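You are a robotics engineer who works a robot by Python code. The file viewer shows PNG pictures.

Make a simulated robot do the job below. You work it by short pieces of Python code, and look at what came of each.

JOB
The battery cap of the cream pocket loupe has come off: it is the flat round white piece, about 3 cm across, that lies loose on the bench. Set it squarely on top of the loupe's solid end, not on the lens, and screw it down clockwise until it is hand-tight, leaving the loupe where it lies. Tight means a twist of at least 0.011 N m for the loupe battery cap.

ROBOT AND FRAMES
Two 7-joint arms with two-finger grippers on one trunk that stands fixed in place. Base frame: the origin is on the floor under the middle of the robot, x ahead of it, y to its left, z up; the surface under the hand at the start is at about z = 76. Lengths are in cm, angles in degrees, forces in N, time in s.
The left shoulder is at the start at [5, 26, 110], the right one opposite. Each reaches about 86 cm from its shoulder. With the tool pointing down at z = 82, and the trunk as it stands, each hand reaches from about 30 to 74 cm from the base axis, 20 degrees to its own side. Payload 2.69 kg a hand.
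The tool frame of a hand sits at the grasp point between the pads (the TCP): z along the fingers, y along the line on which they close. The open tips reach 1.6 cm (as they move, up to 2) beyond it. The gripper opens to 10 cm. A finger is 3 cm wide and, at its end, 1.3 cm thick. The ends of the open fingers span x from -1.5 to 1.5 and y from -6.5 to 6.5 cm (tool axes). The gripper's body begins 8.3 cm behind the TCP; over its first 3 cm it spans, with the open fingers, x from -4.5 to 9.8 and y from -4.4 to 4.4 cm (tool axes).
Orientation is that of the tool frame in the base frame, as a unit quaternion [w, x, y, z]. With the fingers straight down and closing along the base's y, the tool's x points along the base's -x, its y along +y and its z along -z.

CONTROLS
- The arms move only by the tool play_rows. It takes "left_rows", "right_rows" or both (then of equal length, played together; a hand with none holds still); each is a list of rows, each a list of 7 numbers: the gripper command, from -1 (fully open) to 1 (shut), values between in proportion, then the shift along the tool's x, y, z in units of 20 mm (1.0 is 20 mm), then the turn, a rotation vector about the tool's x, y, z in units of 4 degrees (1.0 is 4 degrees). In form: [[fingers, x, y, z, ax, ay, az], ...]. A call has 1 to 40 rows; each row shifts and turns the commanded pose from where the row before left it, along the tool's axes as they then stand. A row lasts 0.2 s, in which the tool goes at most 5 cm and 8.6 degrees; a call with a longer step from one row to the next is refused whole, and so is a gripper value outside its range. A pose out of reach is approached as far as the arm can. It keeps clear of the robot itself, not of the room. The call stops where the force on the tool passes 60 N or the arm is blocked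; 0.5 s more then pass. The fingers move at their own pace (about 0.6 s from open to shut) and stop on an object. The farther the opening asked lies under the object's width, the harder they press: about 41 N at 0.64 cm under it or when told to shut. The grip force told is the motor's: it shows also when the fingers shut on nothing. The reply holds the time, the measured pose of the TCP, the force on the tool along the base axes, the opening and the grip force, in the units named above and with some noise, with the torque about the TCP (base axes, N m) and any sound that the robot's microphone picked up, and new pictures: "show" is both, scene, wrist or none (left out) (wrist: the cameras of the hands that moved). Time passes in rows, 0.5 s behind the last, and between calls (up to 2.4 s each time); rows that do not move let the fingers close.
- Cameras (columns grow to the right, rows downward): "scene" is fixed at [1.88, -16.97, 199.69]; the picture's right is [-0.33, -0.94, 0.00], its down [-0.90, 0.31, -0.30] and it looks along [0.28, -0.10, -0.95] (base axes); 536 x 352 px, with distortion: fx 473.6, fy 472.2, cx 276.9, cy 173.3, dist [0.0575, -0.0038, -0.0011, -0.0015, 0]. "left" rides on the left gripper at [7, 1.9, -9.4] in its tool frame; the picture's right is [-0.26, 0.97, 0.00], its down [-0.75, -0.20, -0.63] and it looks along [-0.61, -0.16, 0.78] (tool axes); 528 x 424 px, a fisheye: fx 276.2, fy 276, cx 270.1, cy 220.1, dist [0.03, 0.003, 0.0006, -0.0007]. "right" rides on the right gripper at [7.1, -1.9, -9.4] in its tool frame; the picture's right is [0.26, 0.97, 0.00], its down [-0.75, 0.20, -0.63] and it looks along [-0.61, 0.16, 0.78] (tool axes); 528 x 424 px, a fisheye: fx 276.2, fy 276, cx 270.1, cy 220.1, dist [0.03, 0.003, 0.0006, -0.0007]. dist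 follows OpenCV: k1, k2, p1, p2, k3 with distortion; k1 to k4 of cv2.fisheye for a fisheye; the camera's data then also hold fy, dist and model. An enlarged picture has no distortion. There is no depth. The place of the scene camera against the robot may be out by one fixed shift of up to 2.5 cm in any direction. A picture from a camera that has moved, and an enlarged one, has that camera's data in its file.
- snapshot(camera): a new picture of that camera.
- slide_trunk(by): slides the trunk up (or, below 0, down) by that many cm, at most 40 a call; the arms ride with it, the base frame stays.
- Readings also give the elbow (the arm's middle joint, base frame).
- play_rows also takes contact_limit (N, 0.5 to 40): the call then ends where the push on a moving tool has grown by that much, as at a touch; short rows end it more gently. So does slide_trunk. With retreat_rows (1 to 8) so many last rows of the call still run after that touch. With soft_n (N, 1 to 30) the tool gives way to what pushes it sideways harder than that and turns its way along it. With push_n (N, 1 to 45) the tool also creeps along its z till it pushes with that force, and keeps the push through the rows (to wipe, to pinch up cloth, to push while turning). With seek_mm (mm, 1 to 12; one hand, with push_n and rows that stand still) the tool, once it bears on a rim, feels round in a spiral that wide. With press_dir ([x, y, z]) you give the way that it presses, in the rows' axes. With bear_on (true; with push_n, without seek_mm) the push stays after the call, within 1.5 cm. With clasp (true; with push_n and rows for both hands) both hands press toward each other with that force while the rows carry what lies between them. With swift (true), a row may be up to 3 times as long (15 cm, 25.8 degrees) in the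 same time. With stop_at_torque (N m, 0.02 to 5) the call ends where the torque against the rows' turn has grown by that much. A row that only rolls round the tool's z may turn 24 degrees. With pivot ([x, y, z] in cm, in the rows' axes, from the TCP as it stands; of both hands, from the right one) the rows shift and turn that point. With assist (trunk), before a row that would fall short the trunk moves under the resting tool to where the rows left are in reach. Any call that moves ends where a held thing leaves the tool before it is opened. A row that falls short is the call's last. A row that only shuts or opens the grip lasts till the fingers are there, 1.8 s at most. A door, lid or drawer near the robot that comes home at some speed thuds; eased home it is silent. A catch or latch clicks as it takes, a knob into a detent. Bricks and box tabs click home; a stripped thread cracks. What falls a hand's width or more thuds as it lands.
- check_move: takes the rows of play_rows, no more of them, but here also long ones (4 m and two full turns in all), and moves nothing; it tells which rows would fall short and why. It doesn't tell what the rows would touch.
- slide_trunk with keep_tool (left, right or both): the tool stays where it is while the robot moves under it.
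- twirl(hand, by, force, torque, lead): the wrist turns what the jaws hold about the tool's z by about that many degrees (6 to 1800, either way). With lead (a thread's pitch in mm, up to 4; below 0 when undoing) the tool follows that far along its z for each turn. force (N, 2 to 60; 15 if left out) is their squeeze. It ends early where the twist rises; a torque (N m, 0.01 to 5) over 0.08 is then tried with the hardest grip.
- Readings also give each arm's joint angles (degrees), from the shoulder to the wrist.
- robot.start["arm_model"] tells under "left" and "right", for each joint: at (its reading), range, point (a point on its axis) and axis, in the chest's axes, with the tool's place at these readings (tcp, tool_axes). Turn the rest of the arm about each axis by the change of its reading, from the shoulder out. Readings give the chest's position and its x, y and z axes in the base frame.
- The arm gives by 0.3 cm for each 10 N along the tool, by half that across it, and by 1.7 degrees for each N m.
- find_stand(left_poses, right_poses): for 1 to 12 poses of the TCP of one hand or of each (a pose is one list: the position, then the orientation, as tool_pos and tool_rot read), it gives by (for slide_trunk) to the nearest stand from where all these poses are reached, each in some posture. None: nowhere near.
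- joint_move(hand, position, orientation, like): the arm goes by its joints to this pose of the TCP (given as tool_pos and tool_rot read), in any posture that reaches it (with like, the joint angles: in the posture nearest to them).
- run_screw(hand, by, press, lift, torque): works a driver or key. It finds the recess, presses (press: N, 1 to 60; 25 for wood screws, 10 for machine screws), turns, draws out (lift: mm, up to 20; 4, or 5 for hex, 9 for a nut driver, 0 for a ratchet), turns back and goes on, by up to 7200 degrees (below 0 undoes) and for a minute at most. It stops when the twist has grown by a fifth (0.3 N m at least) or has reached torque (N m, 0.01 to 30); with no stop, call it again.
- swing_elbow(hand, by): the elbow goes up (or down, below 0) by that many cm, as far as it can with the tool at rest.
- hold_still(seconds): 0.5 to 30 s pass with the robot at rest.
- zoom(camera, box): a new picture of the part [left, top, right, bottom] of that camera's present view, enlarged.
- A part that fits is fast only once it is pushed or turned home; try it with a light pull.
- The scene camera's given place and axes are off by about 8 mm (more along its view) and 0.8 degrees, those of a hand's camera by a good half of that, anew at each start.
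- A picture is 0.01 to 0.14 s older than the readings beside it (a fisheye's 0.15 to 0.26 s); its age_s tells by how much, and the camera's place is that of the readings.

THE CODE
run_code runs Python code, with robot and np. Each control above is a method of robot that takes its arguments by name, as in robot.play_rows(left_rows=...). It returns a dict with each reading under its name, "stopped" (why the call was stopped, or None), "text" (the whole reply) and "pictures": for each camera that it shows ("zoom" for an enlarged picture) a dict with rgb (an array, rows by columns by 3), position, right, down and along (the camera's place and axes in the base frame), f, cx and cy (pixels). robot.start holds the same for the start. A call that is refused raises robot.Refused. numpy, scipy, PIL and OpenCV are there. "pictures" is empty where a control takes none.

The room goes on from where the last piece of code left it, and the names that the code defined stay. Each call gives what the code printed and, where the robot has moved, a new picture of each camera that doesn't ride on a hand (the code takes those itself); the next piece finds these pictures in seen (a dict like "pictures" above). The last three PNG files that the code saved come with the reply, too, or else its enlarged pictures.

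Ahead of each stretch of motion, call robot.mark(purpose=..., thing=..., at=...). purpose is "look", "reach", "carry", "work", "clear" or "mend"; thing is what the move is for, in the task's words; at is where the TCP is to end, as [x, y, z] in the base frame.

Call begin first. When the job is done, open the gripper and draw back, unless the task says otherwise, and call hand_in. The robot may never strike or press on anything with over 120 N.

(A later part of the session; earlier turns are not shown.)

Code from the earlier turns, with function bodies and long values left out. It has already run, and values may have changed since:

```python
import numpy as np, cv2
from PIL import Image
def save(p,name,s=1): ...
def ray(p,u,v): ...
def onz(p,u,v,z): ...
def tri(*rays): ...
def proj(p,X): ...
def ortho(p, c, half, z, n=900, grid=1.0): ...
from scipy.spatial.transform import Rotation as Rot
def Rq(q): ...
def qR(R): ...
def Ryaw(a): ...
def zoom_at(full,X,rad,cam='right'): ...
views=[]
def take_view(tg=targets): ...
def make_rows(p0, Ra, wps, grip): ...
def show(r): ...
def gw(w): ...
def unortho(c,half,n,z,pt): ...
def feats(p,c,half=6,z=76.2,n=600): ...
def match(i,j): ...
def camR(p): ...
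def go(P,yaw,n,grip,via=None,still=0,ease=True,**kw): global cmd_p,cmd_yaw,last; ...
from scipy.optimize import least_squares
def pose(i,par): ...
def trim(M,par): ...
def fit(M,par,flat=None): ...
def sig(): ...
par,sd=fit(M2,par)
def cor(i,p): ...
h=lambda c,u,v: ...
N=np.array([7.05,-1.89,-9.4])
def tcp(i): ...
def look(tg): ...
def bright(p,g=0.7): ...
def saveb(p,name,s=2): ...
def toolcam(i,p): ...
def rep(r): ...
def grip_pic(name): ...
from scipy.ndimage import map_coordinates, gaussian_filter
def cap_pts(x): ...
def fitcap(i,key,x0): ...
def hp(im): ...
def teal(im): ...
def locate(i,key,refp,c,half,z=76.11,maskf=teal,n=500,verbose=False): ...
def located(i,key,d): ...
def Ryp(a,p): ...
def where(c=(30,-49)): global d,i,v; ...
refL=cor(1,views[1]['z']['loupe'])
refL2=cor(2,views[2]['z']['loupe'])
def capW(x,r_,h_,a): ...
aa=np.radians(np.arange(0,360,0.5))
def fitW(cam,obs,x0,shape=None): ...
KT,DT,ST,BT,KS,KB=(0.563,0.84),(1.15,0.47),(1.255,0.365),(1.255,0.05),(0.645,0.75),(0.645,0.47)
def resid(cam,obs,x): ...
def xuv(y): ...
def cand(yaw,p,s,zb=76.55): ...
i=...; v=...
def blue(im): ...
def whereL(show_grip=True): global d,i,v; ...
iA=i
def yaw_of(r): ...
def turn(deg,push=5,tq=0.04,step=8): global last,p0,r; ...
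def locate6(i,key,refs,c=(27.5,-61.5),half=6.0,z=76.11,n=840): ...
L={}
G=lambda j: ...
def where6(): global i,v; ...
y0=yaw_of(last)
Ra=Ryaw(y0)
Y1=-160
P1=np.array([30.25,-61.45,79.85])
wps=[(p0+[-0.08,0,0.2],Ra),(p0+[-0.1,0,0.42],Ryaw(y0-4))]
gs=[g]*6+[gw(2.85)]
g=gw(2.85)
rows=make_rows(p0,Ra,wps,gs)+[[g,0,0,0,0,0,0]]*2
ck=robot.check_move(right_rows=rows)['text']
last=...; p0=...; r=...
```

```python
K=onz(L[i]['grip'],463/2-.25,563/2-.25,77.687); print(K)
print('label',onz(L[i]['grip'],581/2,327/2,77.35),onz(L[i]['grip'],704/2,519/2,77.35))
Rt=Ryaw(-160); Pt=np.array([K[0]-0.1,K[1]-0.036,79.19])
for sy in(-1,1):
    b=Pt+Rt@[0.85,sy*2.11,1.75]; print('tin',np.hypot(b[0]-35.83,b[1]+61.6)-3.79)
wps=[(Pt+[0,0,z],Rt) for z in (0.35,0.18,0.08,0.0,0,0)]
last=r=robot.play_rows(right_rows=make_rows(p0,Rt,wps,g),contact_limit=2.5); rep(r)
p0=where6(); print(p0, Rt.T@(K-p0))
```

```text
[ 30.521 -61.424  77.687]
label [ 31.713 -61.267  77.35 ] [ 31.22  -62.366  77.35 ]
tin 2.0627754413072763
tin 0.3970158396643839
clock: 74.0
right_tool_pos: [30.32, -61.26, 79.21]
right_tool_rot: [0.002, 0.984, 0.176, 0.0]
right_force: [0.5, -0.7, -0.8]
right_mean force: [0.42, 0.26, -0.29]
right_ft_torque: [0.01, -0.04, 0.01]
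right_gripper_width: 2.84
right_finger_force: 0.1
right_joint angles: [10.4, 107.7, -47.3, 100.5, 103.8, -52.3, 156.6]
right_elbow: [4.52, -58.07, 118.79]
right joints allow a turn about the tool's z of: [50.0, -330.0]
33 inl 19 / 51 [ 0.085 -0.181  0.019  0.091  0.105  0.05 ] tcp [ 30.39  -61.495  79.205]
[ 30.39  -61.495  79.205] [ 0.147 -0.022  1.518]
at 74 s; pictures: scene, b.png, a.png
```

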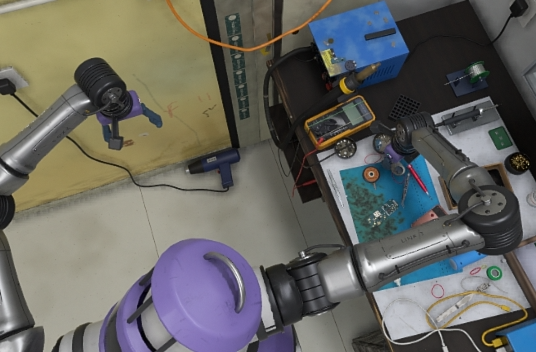

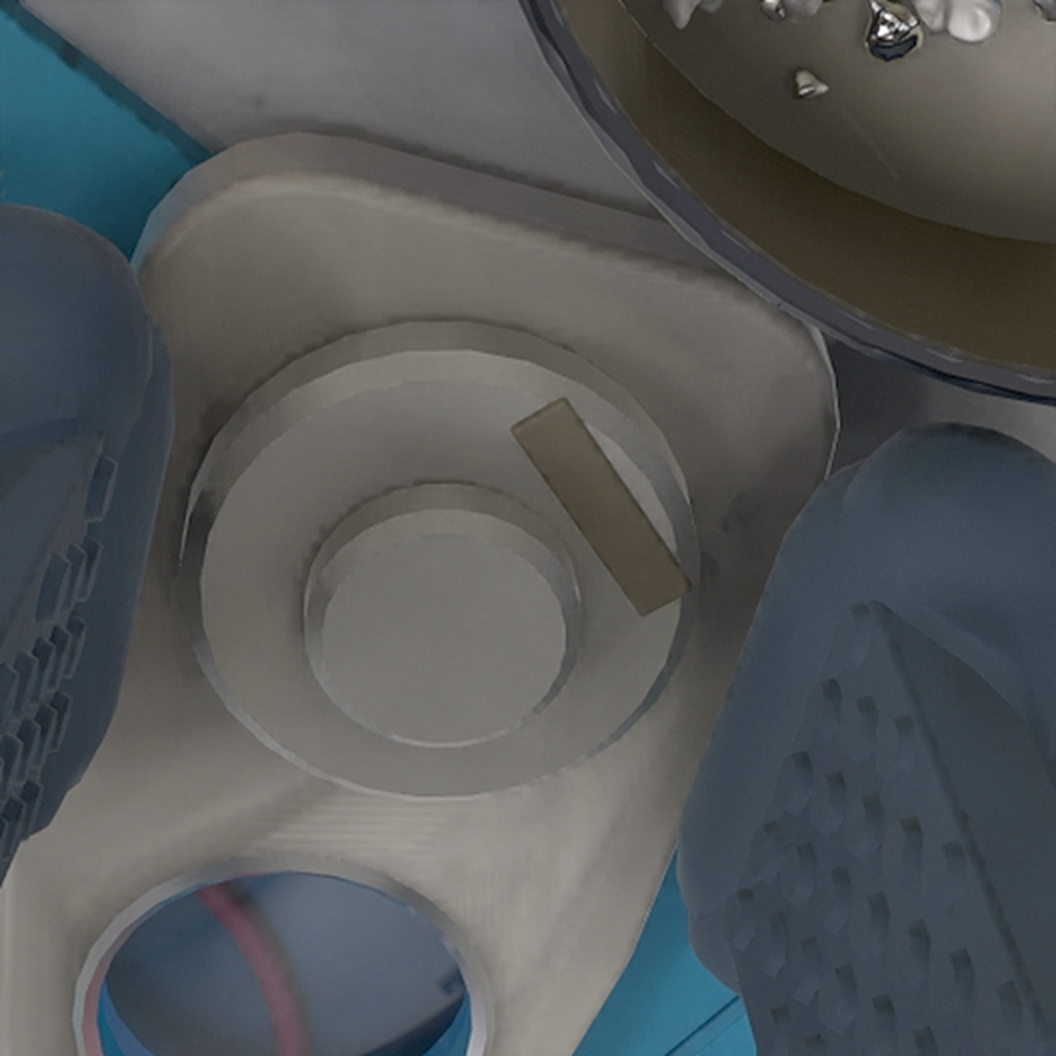

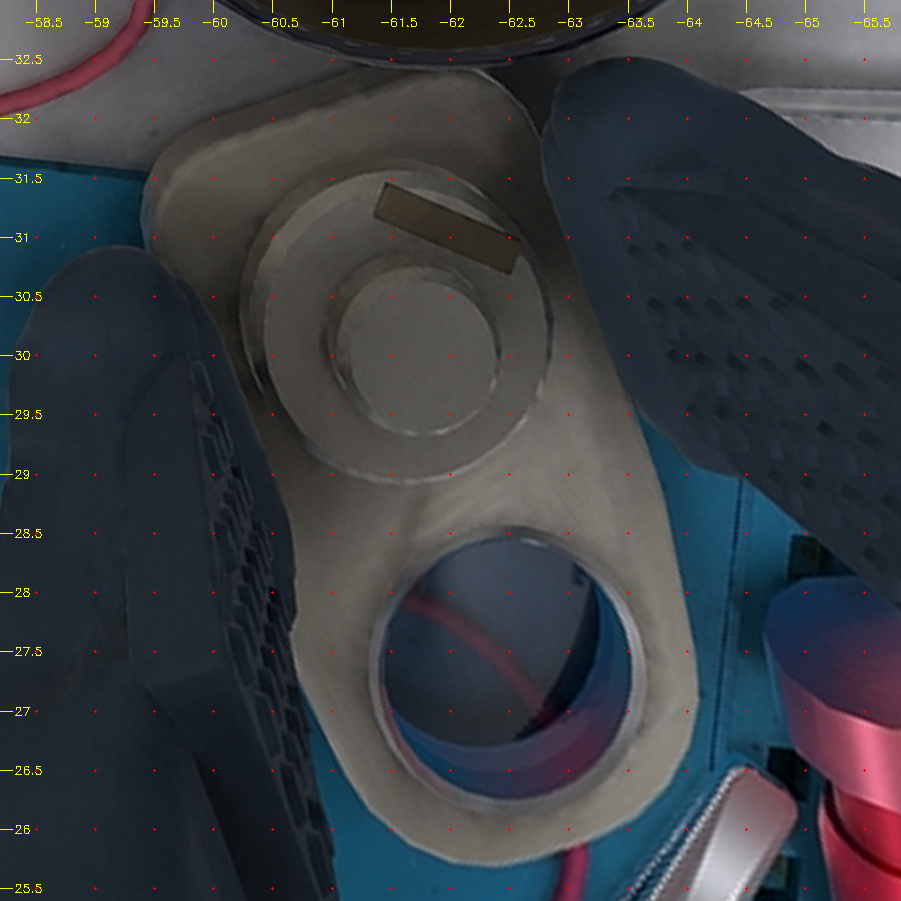

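```python
def edgefit(cam,circles,x0,free=(0,1,2)):
    Gi=gaussian_filter(cam['rgb'].astype(float).mean(2),0.7); x=np.array(x0,float)
    az=np.degrees(np.arctan2(*(cam['position'][:2]-x[:2])[::-1]))
    for it,w in enumerate((4,3,2,1.5)):
        O=[]
        for (r_,h_),a0,a1 in circles:
            a=np.radians(az+np.arange(a0,a1,2.)); uv=proj(cam,capW(x,r_,h_,a)); T=np.gradient(uv,axis=0); T/=np.linalg.norm(T,axis=1)[:,None]; Nn=np.stack([T[:,1],-T[:,0]],1)
            ss=np.arange(-w,w+.01,0.1); P=uv[:,None]+Nn[:,None]*ss[None,:,None]
            pr=sum(map_coordinates(Gi,[(P+T[:,None]*k)[...,1],(P+T[:,None]*k)[...,0]],order=3) for k in(-1.5,0,1.5))/3
            gr=abs(np.gradient(pr,axis=1))*10; k=gr.argmax(1); ok=(gr.max(1)>1.2)&(k>0)&(k<len(ss)-1)
            O.append((r_,h_,a[ok],P[np.arange(len(k)),k][ok],Nn[ok]))
        def f(y):
            xx=x.copy();xx[list(free)]=y
            return np.concatenate([((proj(cam,capW(xx,r_,h_,a))-p)*nn).sum(1) for r_,h_,a,p,nn in O])
        s=least_squares(f,x[list(free)],loss='cauchy',f_scale=0.4); x[list(free)]=s.x
    return x,round(float(np.median(abs(s.fun))),2),len(s.fun)
CC=[(KT,0,360),(DT,-120,120),(ST,-100,100),(KS,-100,100),(DT,150,210)]
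for j,pt in [(26,(451,644)),(27,(455,547)),(28,(438,630)),(29,(443,630)),(30,(478,579)),(31,(503,588)),(32,(463,563)),(33,(444,638))]:
    cam=L[j]['grip']; k=onz(cam,pt[0]/2,pt[1]/2,77.68)
    print(j,edgefit(cam,CC,[k[0],k[1],76.84,0,0],free=(0,1,2,3,4)))
```

```text
26 (array([ 30.158, -61.564,  76.873,   0.552,   2.736]), 0.41, 486)
27 (array([ 30.156, -61.563,  76.898,   0.602,   4.4  ]), 0.31, 381)
28 (array([ 30.177, -61.577,  76.936,   3.076,   3.267]), 0.36, 387)
29 (array([ 30.192, -61.593,  76.873,  -0.224,   1.083]), 0.35, 366)
30 (array([ 30.315, -61.378,  76.864,  -0.069,   4.48 ]), 0.35, 399)
31 (array([ 30.493, -61.409,  76.872,  -0.117,   6.781]), 0.3, 388)
32 (array([ 30.409, -61.454,  76.788,  -0.055,   4.525]), 0.32, 471)
33 (array([ 30.421, -61.449,  76.821,   0.14 ,   4.234]), 0.34, 465)
at 74 s; pictures: none, as the robot has not moved
```

```python
def multifit(cams,circles,x0,r0):
    x=np.array(list(x0)+[r0],float)
    for w in (3,2.5,2,1.5):
        O=[]
        for cam in cams:
            Gi=gaussian_filter(cam['rgb'].astype(float),(0.7,0.7,0))
            a=np.radians(np.arange(0,360,3.)); uv=proj(cam,capW(x,x[5],0,a)); T=np.gradient(uv,axis=0); T/=np.linalg.norm(T,axis=1)[:,None]; Nn=np.stack([T[:,1],-T[:,0]],1)
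            ss=np.arange(-w,w+.01,0.1); P=uv[:,None]+Nn[:,None]*ss[None,:,None]
            Hh=(Gi[...,0]-Gi[...,2])/(Gi.sum(2)+30)*400
            pr=map_coordinates(np.clip(Hh,-3,40),[P[...,1],P[...,0]],order=1)
            gr=abs(np.gradient(gaussian_filter(pr,(0,4)),axis=1))*10; k=gr.argmax(1); ok=(gr.max(1)>1.2)&(k>0)&(k<len(ss)-1)&(uv.min(1)>4)
            O.append((cam,a[ok],P[np.arange(len(k)),k][ok],Nn[ok]))
        f=lambda y: np.concatenate([((proj(cam,capW(y,y[5],0,a))-p)*nn).sum(1) for cam,a,p,nn in O])
        s=least_squares(f,x,loss='cauchy',f_scale=0.4); x=s.x
    return x,np.median(abs(s.fun)),len(s.fun)
L[17]=locate6(17,'lz',[L[iA]['lz'],refL,refL2])
print(multifit([refL,refL2,L[24]['lz'],L[17]['lz']],None,[27.13,-62.73,76.82,0,0],1.16))
# side edges of the loupe's top, seen from opposite sides
ims=[]
for cam in (refL2,L[17]['lz']):
    ims.append(ortho(cam,(29,-62),3.6,76.7,800,grid=0.5))
Image.fromarray(np.hstack(ims)).save('a.png')
p=robot.zoom(camera='right',box=[238,150,290,202])['pictures']['zoom']; saveb(p,'b.png')
```

```text
17 inl 59 / 87 [-0.146 -0.324 -0.028  0.532  0.015  0.091] tcp [ 31.12  -54.629  81.292]
(array([ 27.146, -62.698,  76.915,  -1.063,  -0.612,   1.139]), np.float64(0.41299703906451707), 428)
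at 74 s; pictures: a.png, b.png
```

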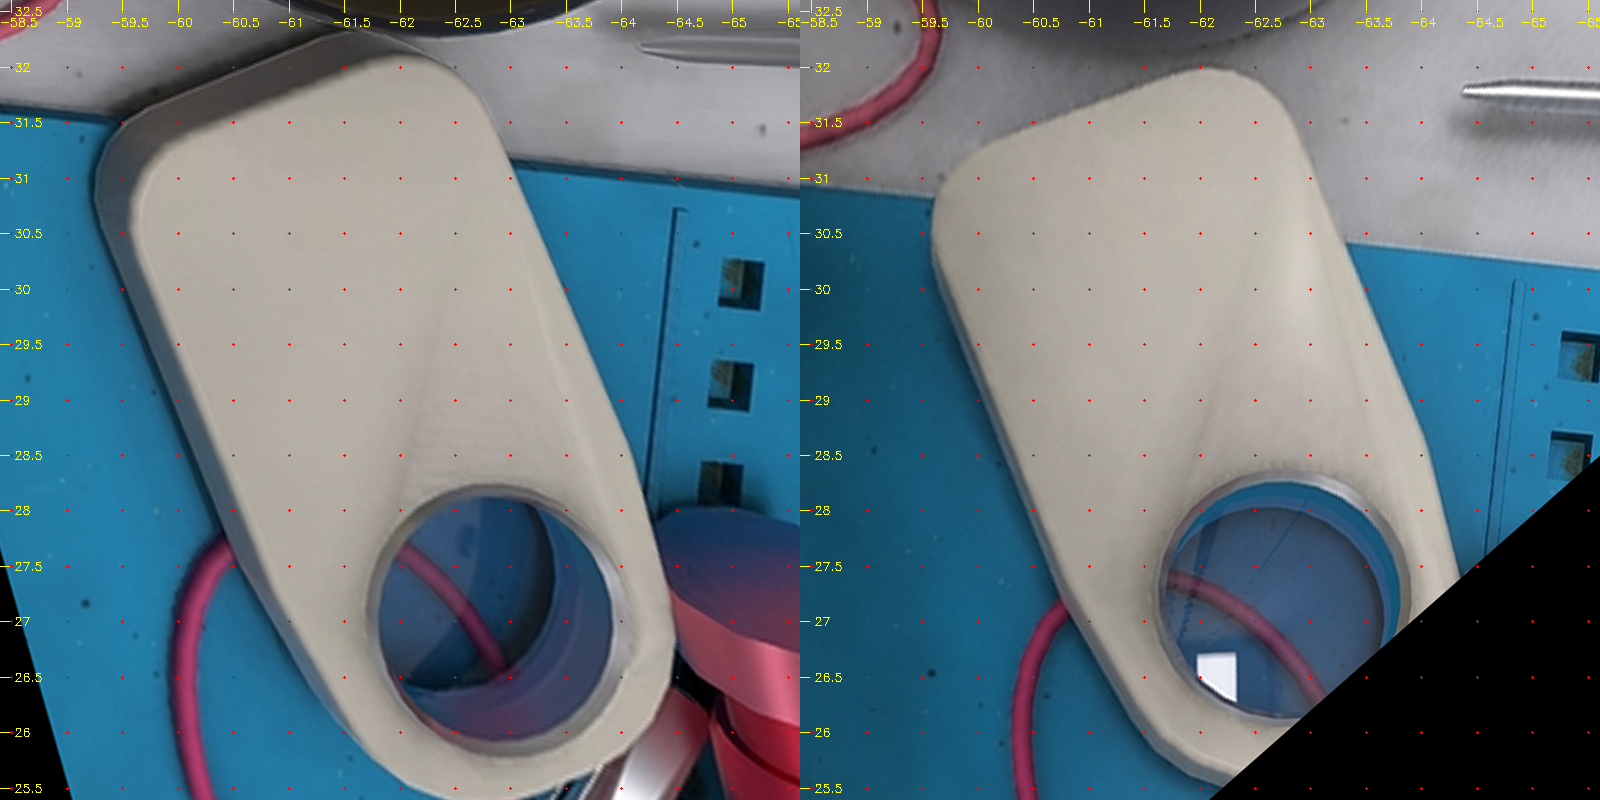

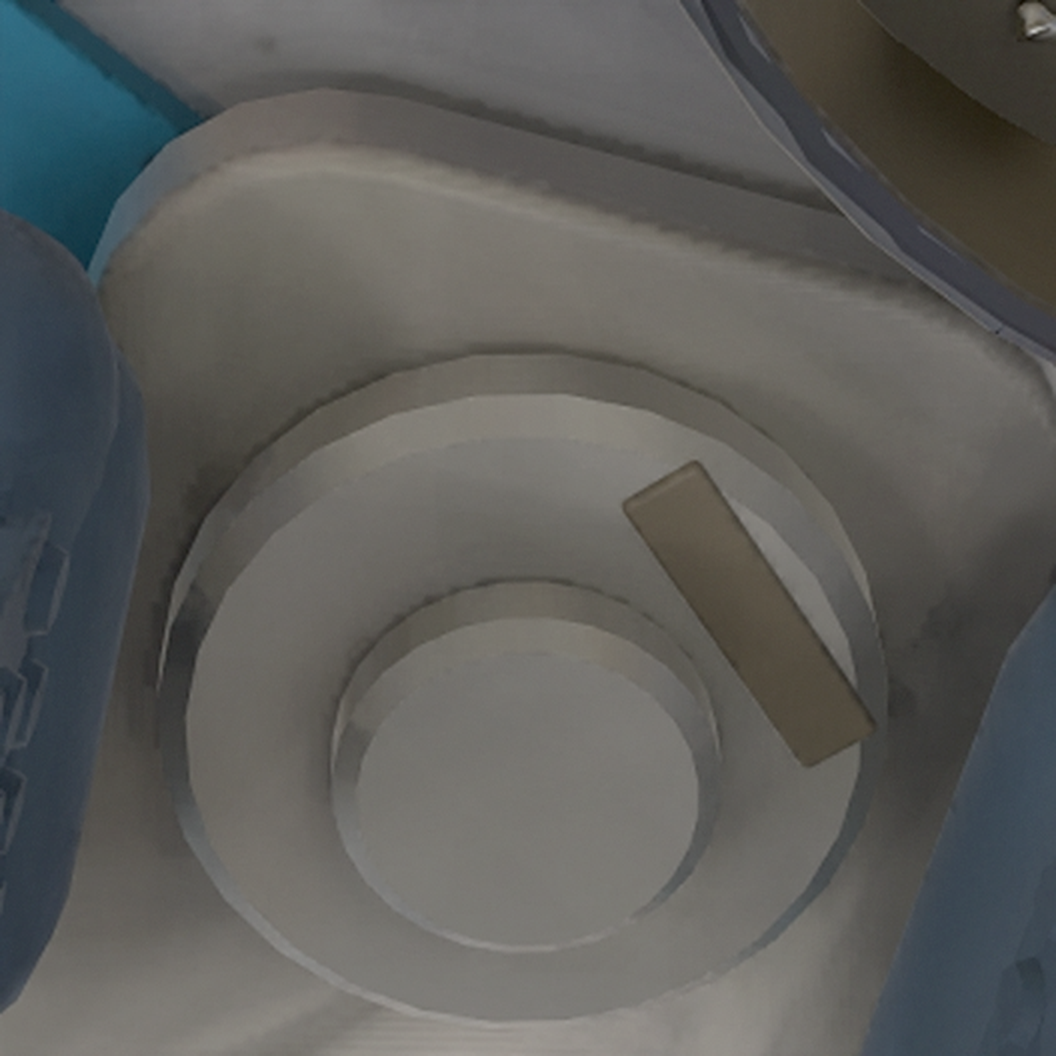

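```python
robot.mark(purpose='work',thing='loupe battery cap',at=[30.4,-61.47,79.15])
g=gw(2.12)
last=r=robot.play_rows(right_rows=[[gw(2.48),0,-0.008,0.035,0,0,0],[gw(2.48),0,0,0,0,0,0]]+[[g,0,0,0,0,0,0]]*3); rep(r)
pa=grip_pic('c.png')
last=r=robot.play_rows(right_rows=[[g,0,0,0,0,0,0]]*2+[[g,0,0,0,0,0,a/4] for a in (0.7,1,1,1,1,1,1,0.7)]+[[g,0,0,0,0,0,0]]*2,push_n=5,stop_at_torque=0.03); rep(r); print('yaw',yaw_of(r))
p0=where6(); print(p0)
```

```text
clock: 75.2
right_tool_pos: [30.3, -61.43, 79.25]
right_tool_rot: [0.002, 0.984, 0.176, 0.0]
right_force: [-1.2, 0.5, 4.4]
right_mean force: [-0.25, 0.4, 2.15]
right_ft_torque: [0.02, 0.05, 0.03]
right_gripper_width: 2.13
right_finger_force: 0.1
right_joint angles: [10.5, 107.8, -47.2, 100.5, 103.9, -52.5, 156.6]
right_elbow: [4.52, -58.07, 118.79]
right joints allow a turn about the tool's z of: [50.0, -330.0]
clock: 76.6
right_tool_pos: [30.31, -61.43, 79.28]
right_tool_rot: [0.003, 0.985, 0.172, 0.001]
right_force: [0.0, 0.0, 2.0]
right_ft_torque: [-0.03, 0.03, 0.0]
right_gripper_width: 2.13
right_finger_force: 0.0
right_joint angles: [10.5, 107.9, -47.2, 100.5, 103.8, -52.4, 157.1]
right_elbow: [4.98, -58.27, 118.98]
right joints allow a turn about the tool's z of: [50.0, -330.0]
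stopped in row 5 (right hand): the torque grew by the amount asked; the commanded pose is now the measured one
yaw -160.18967347861283
34 inl 18 / 41 [ 0.062 -0.17  -0.039 -0.021  0.169  0.002] tcp [ 30.41  -61.503  79.375]
[ 30.41  -61.505  79.374]
at 77 s; pictures: scene, c.png, b.png, a.png
```

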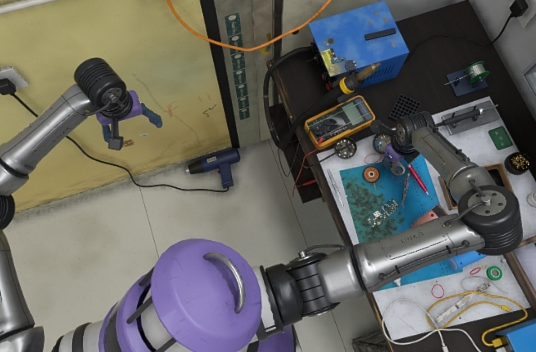

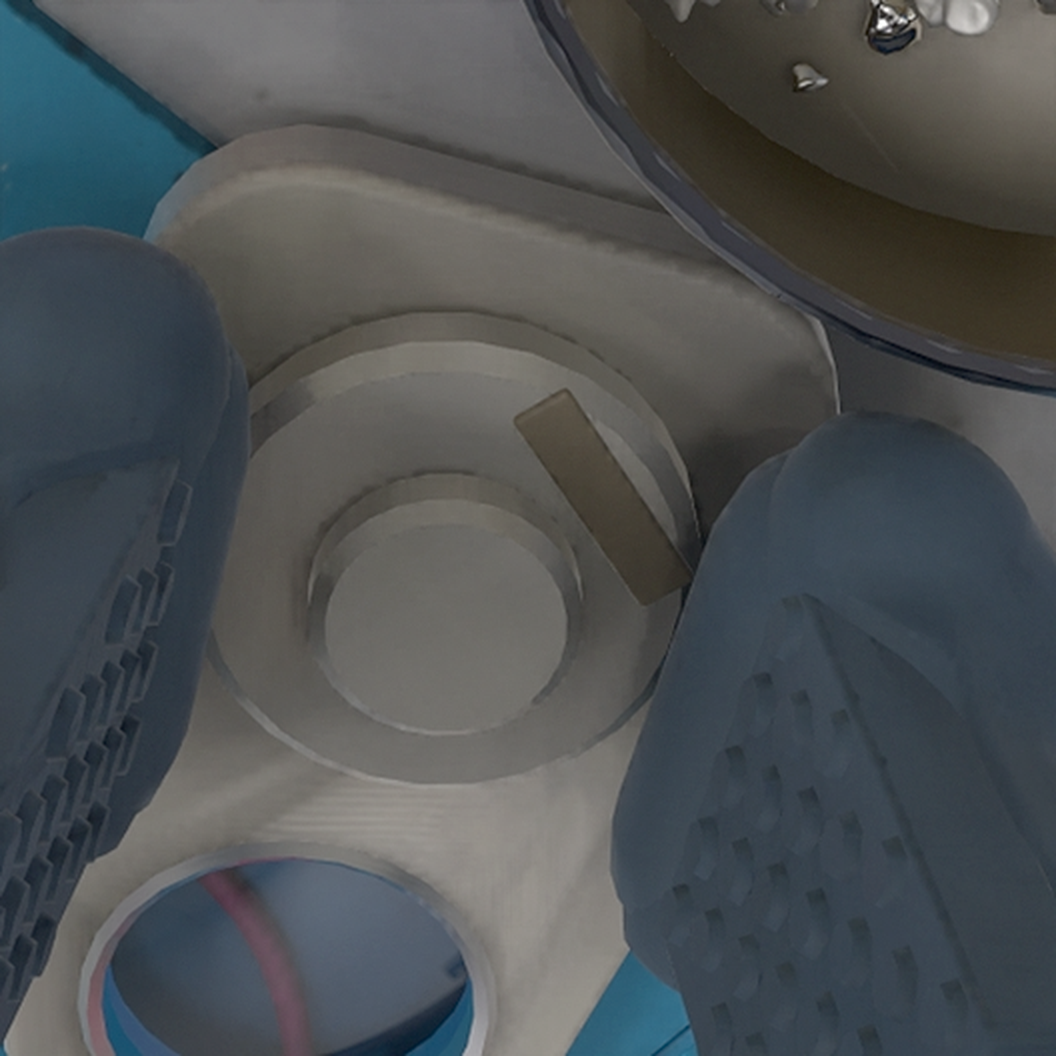

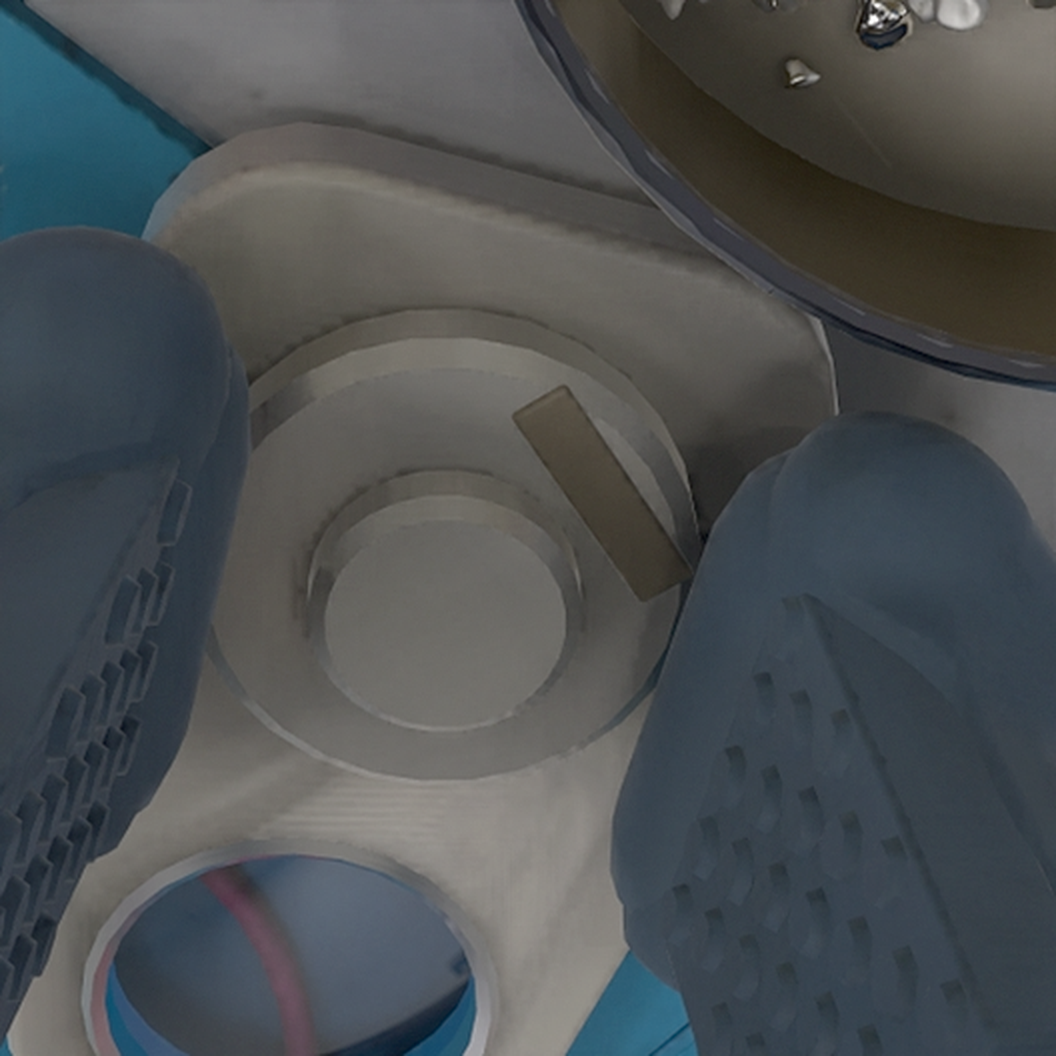

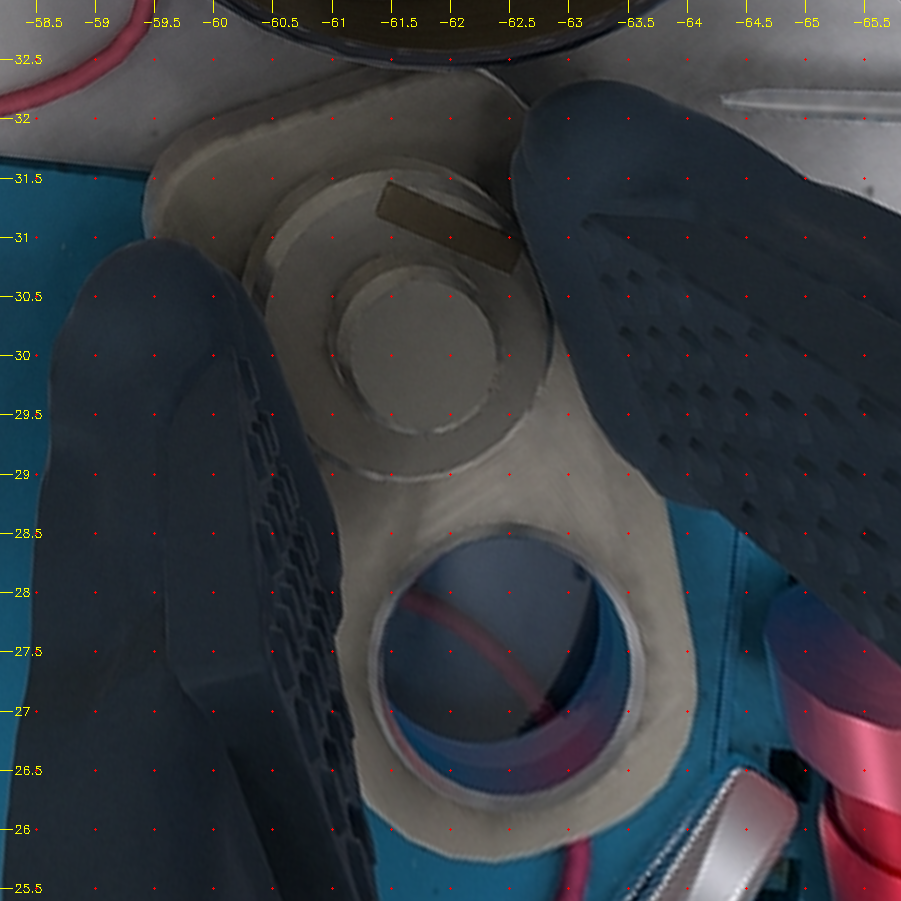

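```python
jb=i
last=r=robot.play_rows(right_rows=[[g,0,0,0,0,0,0]]+[[g,0,0,0,0,0,a/4] for a in (0.6,1.2,1.2,1.2,1.2,0.6)]+[[g,0,0,0,0,0,0]]*2,push_n=4,stop_at_torque=0.075); rep(r); print('yaw',yaw_of(r))
p0=where6(); print(p0)
Image.fromarray(np.hstack([np.clip((ortho(L[j]['lz'],(29.2,-62),3.8,76.78,800,grid=0.5)/255.)**0.7*255,0,255).astype(np.uint8) for j in (jb,i)])).save('a.png')
```

```text
clock: 79.3
right_tool_pos: [30.29, -61.46, 79.24]
right_tool_rot: [0.001, 0.993, 0.12, -0.003]
right_force: [-2.1, -0.6, 5.2]
right_mean force: [-0.75, -0.05, 3.54]
right_ft_torque: [0.03, 0.06, 0.03]
right_gripper_width: 2.13
right_finger_force: 0.0
right_joint angles: [10.0, 107.7, -46.7, 100.2, 104.0, -52.8, 162.8]
right_elbow: [4.98, -57.72, 119.01]
right joints allow a turn about the tool's z of: [10.0, -330.0]
yaw -166.21912794694106
35 inl 25 / 53 [-0.08  -0.071 -0.015 -0.008 -0.008  0.009] tcp [ 30.361 -61.493  79.351]
[ 30.361 -61.493  79.351]
at 79 s; pictures: scene, b.png, a.png
```

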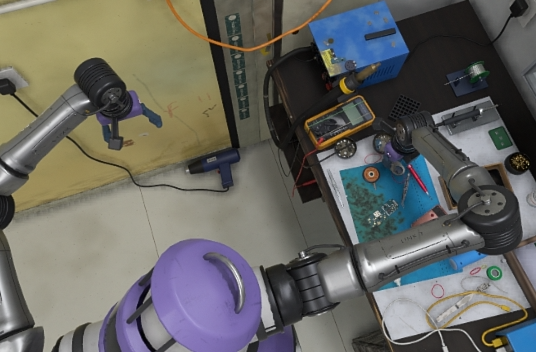

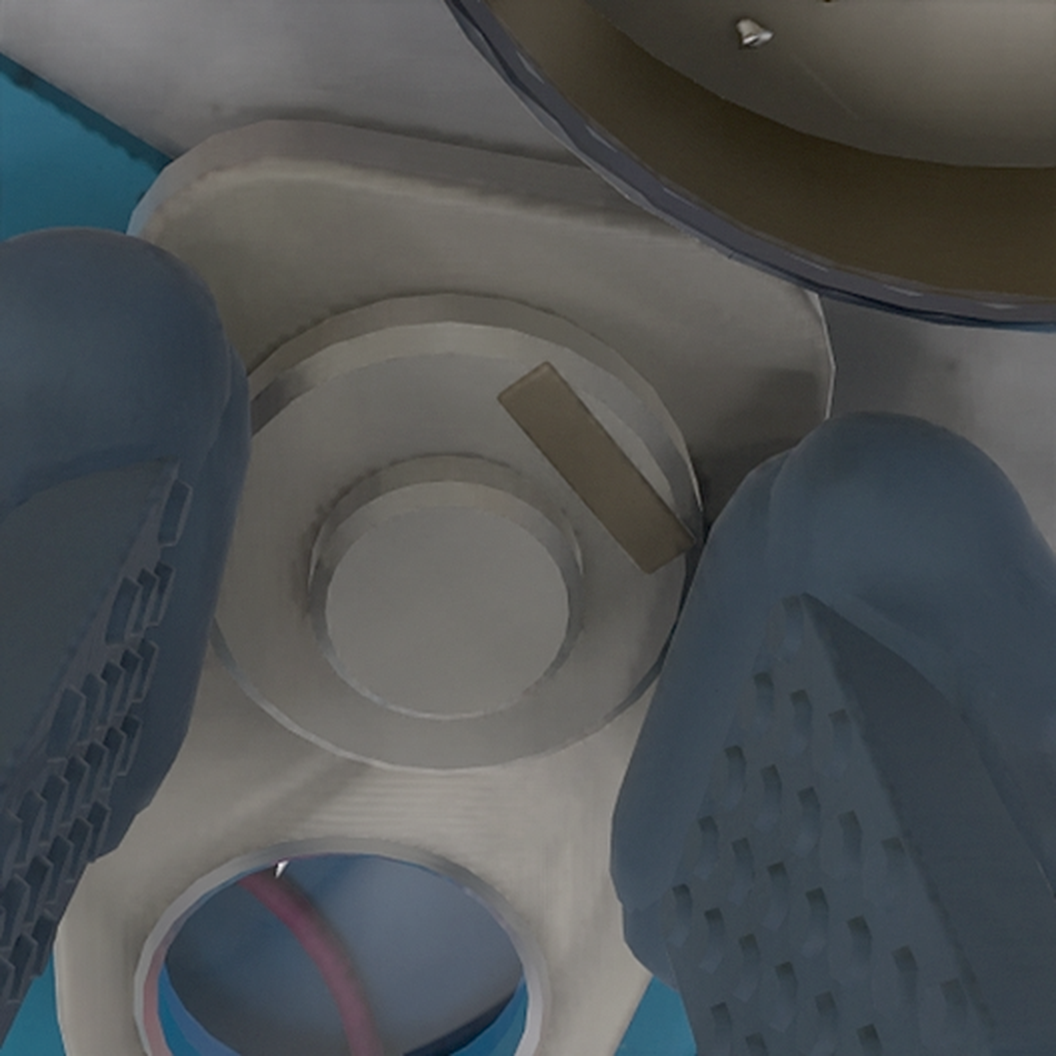

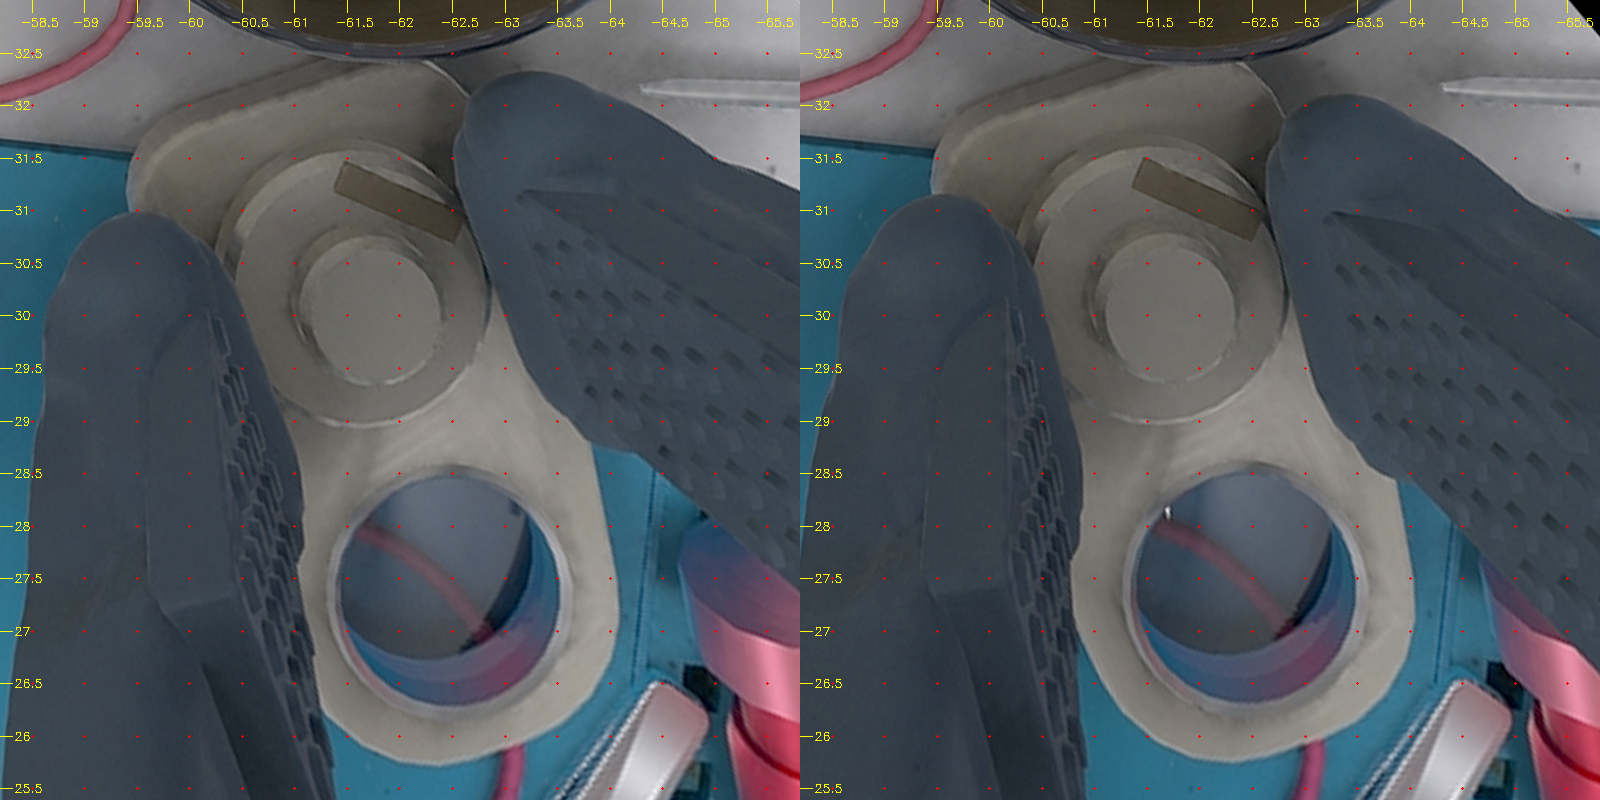

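```python
jb=i
last=r=robot.play_rows(right_rows=[[g,0,0,0,0,0,0]]*3+[[g,0,0,0,0,0,a/4] for a in (0.6,1.2,1.2,1.2,0.8)]+[[g,0,0,0,0,0,0]]*2,push_n=9,stop_at_torque=0.09); rep(r); print('yaw',yaw_of(r))
p0=where6(); print(p0)
Image.fromarray(np.hstack([np.clip((ortho(L[j]['lz'],(29.2,-62),3.8,76.78,800,grid=0.5)/255.)**0.7*255,0,255).astype(np.uint8) for j in (jb,i)])).save('a.png')
```

```text
clock: 81.9
right_tool_pos: [30.31, -61.56, 79.31]
right_tool_rot: [0.001, 0.997, 0.076, 0.001]
right_force: [-2.8, 0.2, 8.6]
right_mean force: [-2.4, 0.65, 9.66]
right_ft_torque: [0.1, 0.04, 0.03]
right_gripper_width: 2.13
right_finger_force: 0.0
right_joint angles: [9.8, 107.8, -46.9, 100.2, 104.2, -52.1, 167.5]
right_elbow: [4.89, -57.83, 118.97]
right joints allow a turn about the tool's z of: [0.0, -340.0]
yaw -171.2815834513754
36 inl 18 / 63 [-0.068  0.05  -0.035 -0.123  0.118  0.065] tcp [ 30.344 -61.512  79.267]
[ 30.343 -61.512  79.267]
at 82 s; pictures: scene, b.png, a.png
```

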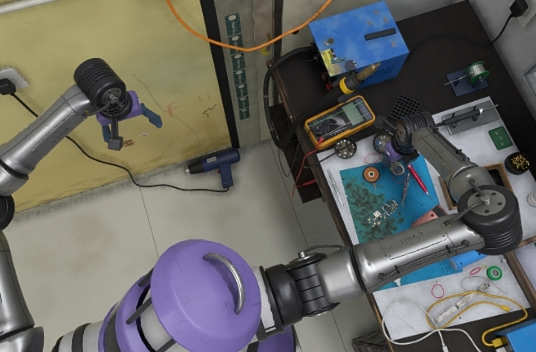

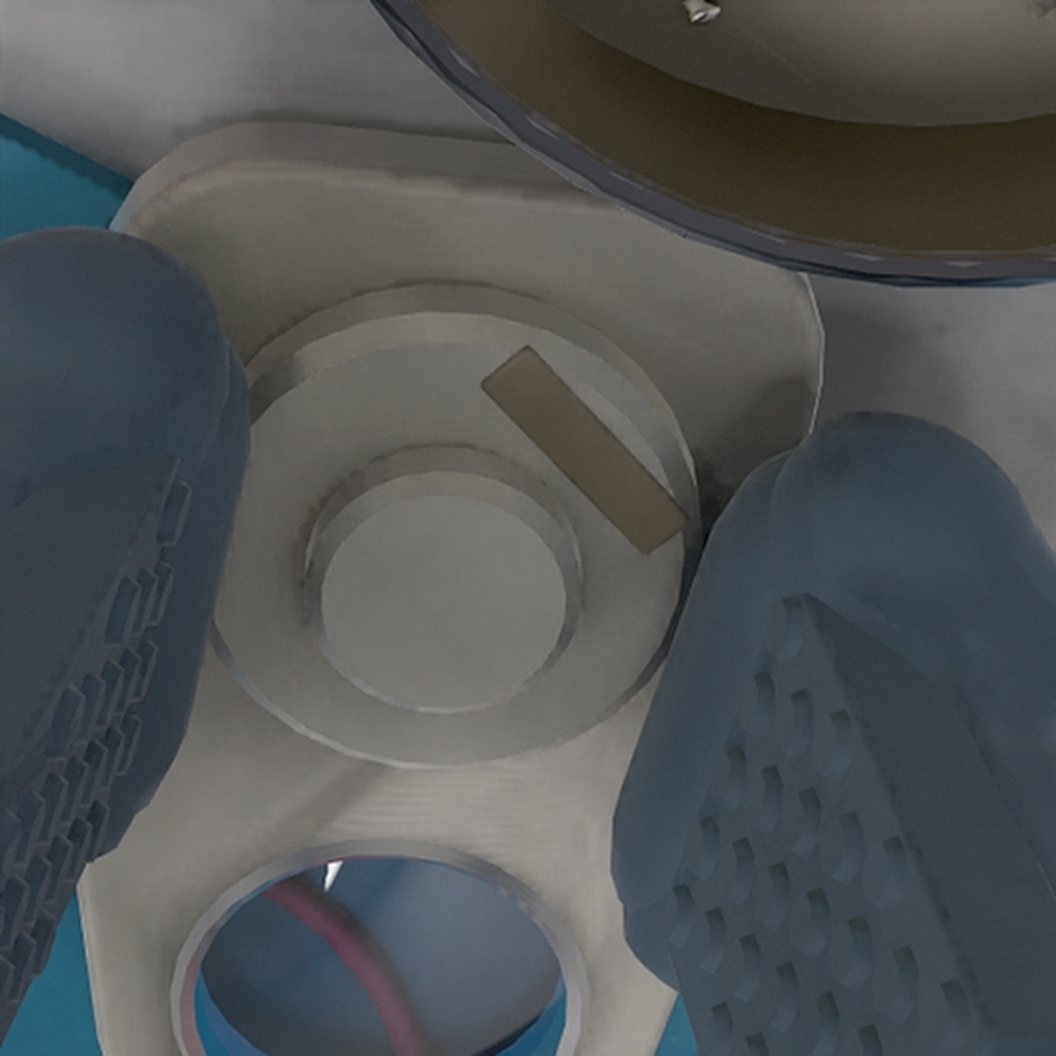

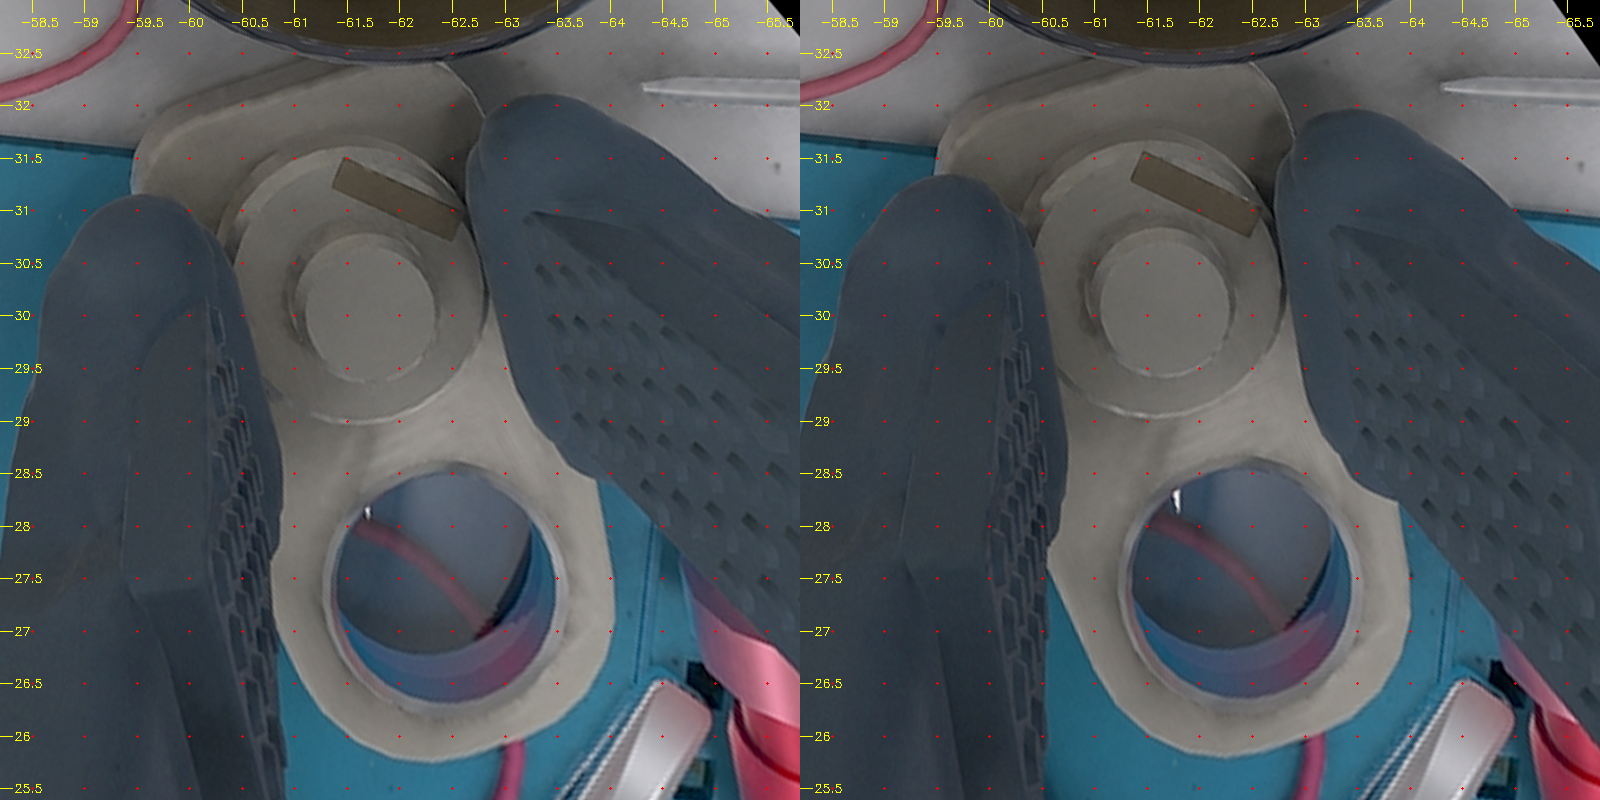

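```python
def flipcam(q):
    F=np.diag([1.,-1,-1]); qq=dict(q)
    for k in('position','right','down','along'): qq[k]=F@q[k]
    return qq
for j,key,pt,z in [(4,'capz',(426,553),1.87),(5,'capz',(422,555),1.85),(8,'capz',(424,541),1.55),(9,'capz',(422,544),1.55),(10,'grip',(397,561),1.87),(27,'grip',(455,547),2.5),(28,'grip',(438,630),1.8),(29,'grip',(443,630),1.8),(30,'grip',(478,579),1.8),(31,'grip',(503,588),1.8),(32,'grip',(463,563),2.05),(33,'grip',(444,638),1.55),(34,'grip',(445,624),1.7),(35,'grip',(448,610),1.7),(36,'grip',(444,602),1.65)]:
    cam=flipcam(toolcam(j,views[j]['z'][key])); k=onz(cam,pt[0]/2,pt[1]/2,-z)
    x,e_,n_=edgefit(cam,CC,[k[0],k[1],-z-0.84,-3 if j==9 else 0,1.5 if j<20 else 3],free=(0,1,2,3,4))
    w=views[j]['r']['right_gripper_width']; zc=1.75-((2.85-(w/2+0.685))**2-0.9**2)/18.4
    gaps=[]
    for sy in (1,-1):
        Pp=np.vstack([capW(x,r_,h_,aa) for r_,h_ in (ST,DT)]); Pp=Pp[abs(Pp[:,0])<0.9]
        gaps.append(np.hypot(Pp[:,1]-sy*(w/2+0.685),Pp[:,2]+zc).min()-0.65)
    print(j,w,x,e_,'gaps L,R',np.round(gaps,3))
```

```text
4 1.68 [ 0.162  0.03  -2.679 -0.368  0.955] 0.33 gaps L,R [-0.029 -0.002]
5 1.68 [ 0.084  0.029 -2.672 -0.773  0.983] 0.3 gaps L,R [-0.03  -0.012]
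8 3.1 [-0.01   0.067 -2.376 -0.341  0.708] 0.31 gaps L,R [0.293 0.424]
9 2.2 [-0.017  0.038 -2.414 -3.829  0.634] 0.32 gaps L,R [-0.032 -0.011]
10 2.12 [ 0.031  0.056 -2.696  0.271  0.679] 0.37 gaps L,R [0.082 0.167]
27 1.71 [-0.036 -0.054 -3.331 -0.917  4.154] 0.31 gaps L,R [0.601 0.535]
28 1.71 [-0.042 -0.036 -2.663 -2.104  1.495] 0.32 gaps L,R [ 0.023 -0.066]
29 1.71 [ 0.004  0.015 -2.625  0.694 -0.78 ] 0.35 gaps L,R [-0.068 -0.035]
30 1.81 [ 0.308 -0.071 -2.589  3.889  2.506] 0.36 gaps L,R [-0.038 -0.054]
31 1.81 [ 0.267 -0.168 -2.618  5.844  3.884] 0.3 gaps L,R [ 0.039 -0.051]
32 2.84 [ 0.133 -0.027 -2.939  1.643  2.786] 0.4 gaps L,R [0.528 0.522]
33 2.84 [ 0.049  0.031 -2.419  1.522  2.671] 0.39 gaps L,R [0.218 0.28 ]
34 2.13 [ 0.05   0.041 -2.578  1.332  2.271] 0.41 gaps L,R [-0.001  0.086]
35 2.13 [ 0.147  0.012 -2.519  1.295  3.235] 0.32 gaps L,R [-0.018  0.024]
36 2.13 [ 0.198  0.033 -2.461  0.802  3.883] 0.32 gaps L,R [-0.067 -0.001]
at 82 s; pictures: none, as the robot has not moved
```

```python
cam=L[i]['grip']; k=onz(cam,444/2,602/2,77.64); xk,_,_=edgefit(cam,CC,[k[0]-0.05,k[1],76.8,0,4],free=(0,1,2,3,4)); C0=capW(xk,0,0.47,aa[:1])[0]; print(xk,C0)
y0=yaw_of(last); Ra=Ryaw(y0); Y1=-147
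P1=np.array([C0[0]-0.08,C0[1],79.85])
pc=p0+[0.04,0,-0.3]
wps=[(pc+[0,0,0.35],Ra),(pc+[0,0,0.7],Ryaw(y0+2))]
for t in (0.25,0.55,0.83,1.0): wps.append((wps[1][0]+(P1-wps[1][0])*t,Ryaw(y0+2+(Y1-y0-2)*t)))
gs=[g]*3+[gw(1.75)]*3; g=gw(1.75)
rows=make_rows(pc,Ra,wps,gs)+[[g,0,0,0,0,0,0]]*2
robot.mark(purpose='reach',thing='loupe battery cap',at=[float(P1[0]),float(P1[1]),79.5])
last=r=robot.play_rows(right_rows=rows); rep(r); print(yaw_of(r))
p0=where6(); print(p0)
```

```text
[ 30.535 -61.459  76.806  -0.013   3.947] [ 30.567 -61.458  77.275]
clock: 83.6
right_tool_pos: [30.38, -61.37, 79.69]
right_tool_rot: [0.001, 0.959, 0.284, 0.0]
right_force: [0.1, 0.1, 0.5]
right_mean force: [-0.23, 0.08, -0.26]
right_ft_torque: [-0.01, 0.02, 0.02]
right_gripper_width: 1.71
right_finger_force: 0.0
right_joint angles: [12.1, 108.0, -47.9, 100.7, 104.0, -53.3, 143.5]
right_elbow: [4.53, -57.8, 119.15]
right joints allow a turn about the tool's z of: [30.0, -310.0]
-147.0075827455007
37 inl 45 / 60 [ 0.014 -0.235  0.075 -0.039  0.053 -0.014] tcp [ 30.415 -61.462  79.78 ]
[ 30.414 -61.463  79.782]
at 84 s; pictures: scene, b.png, a.png
```

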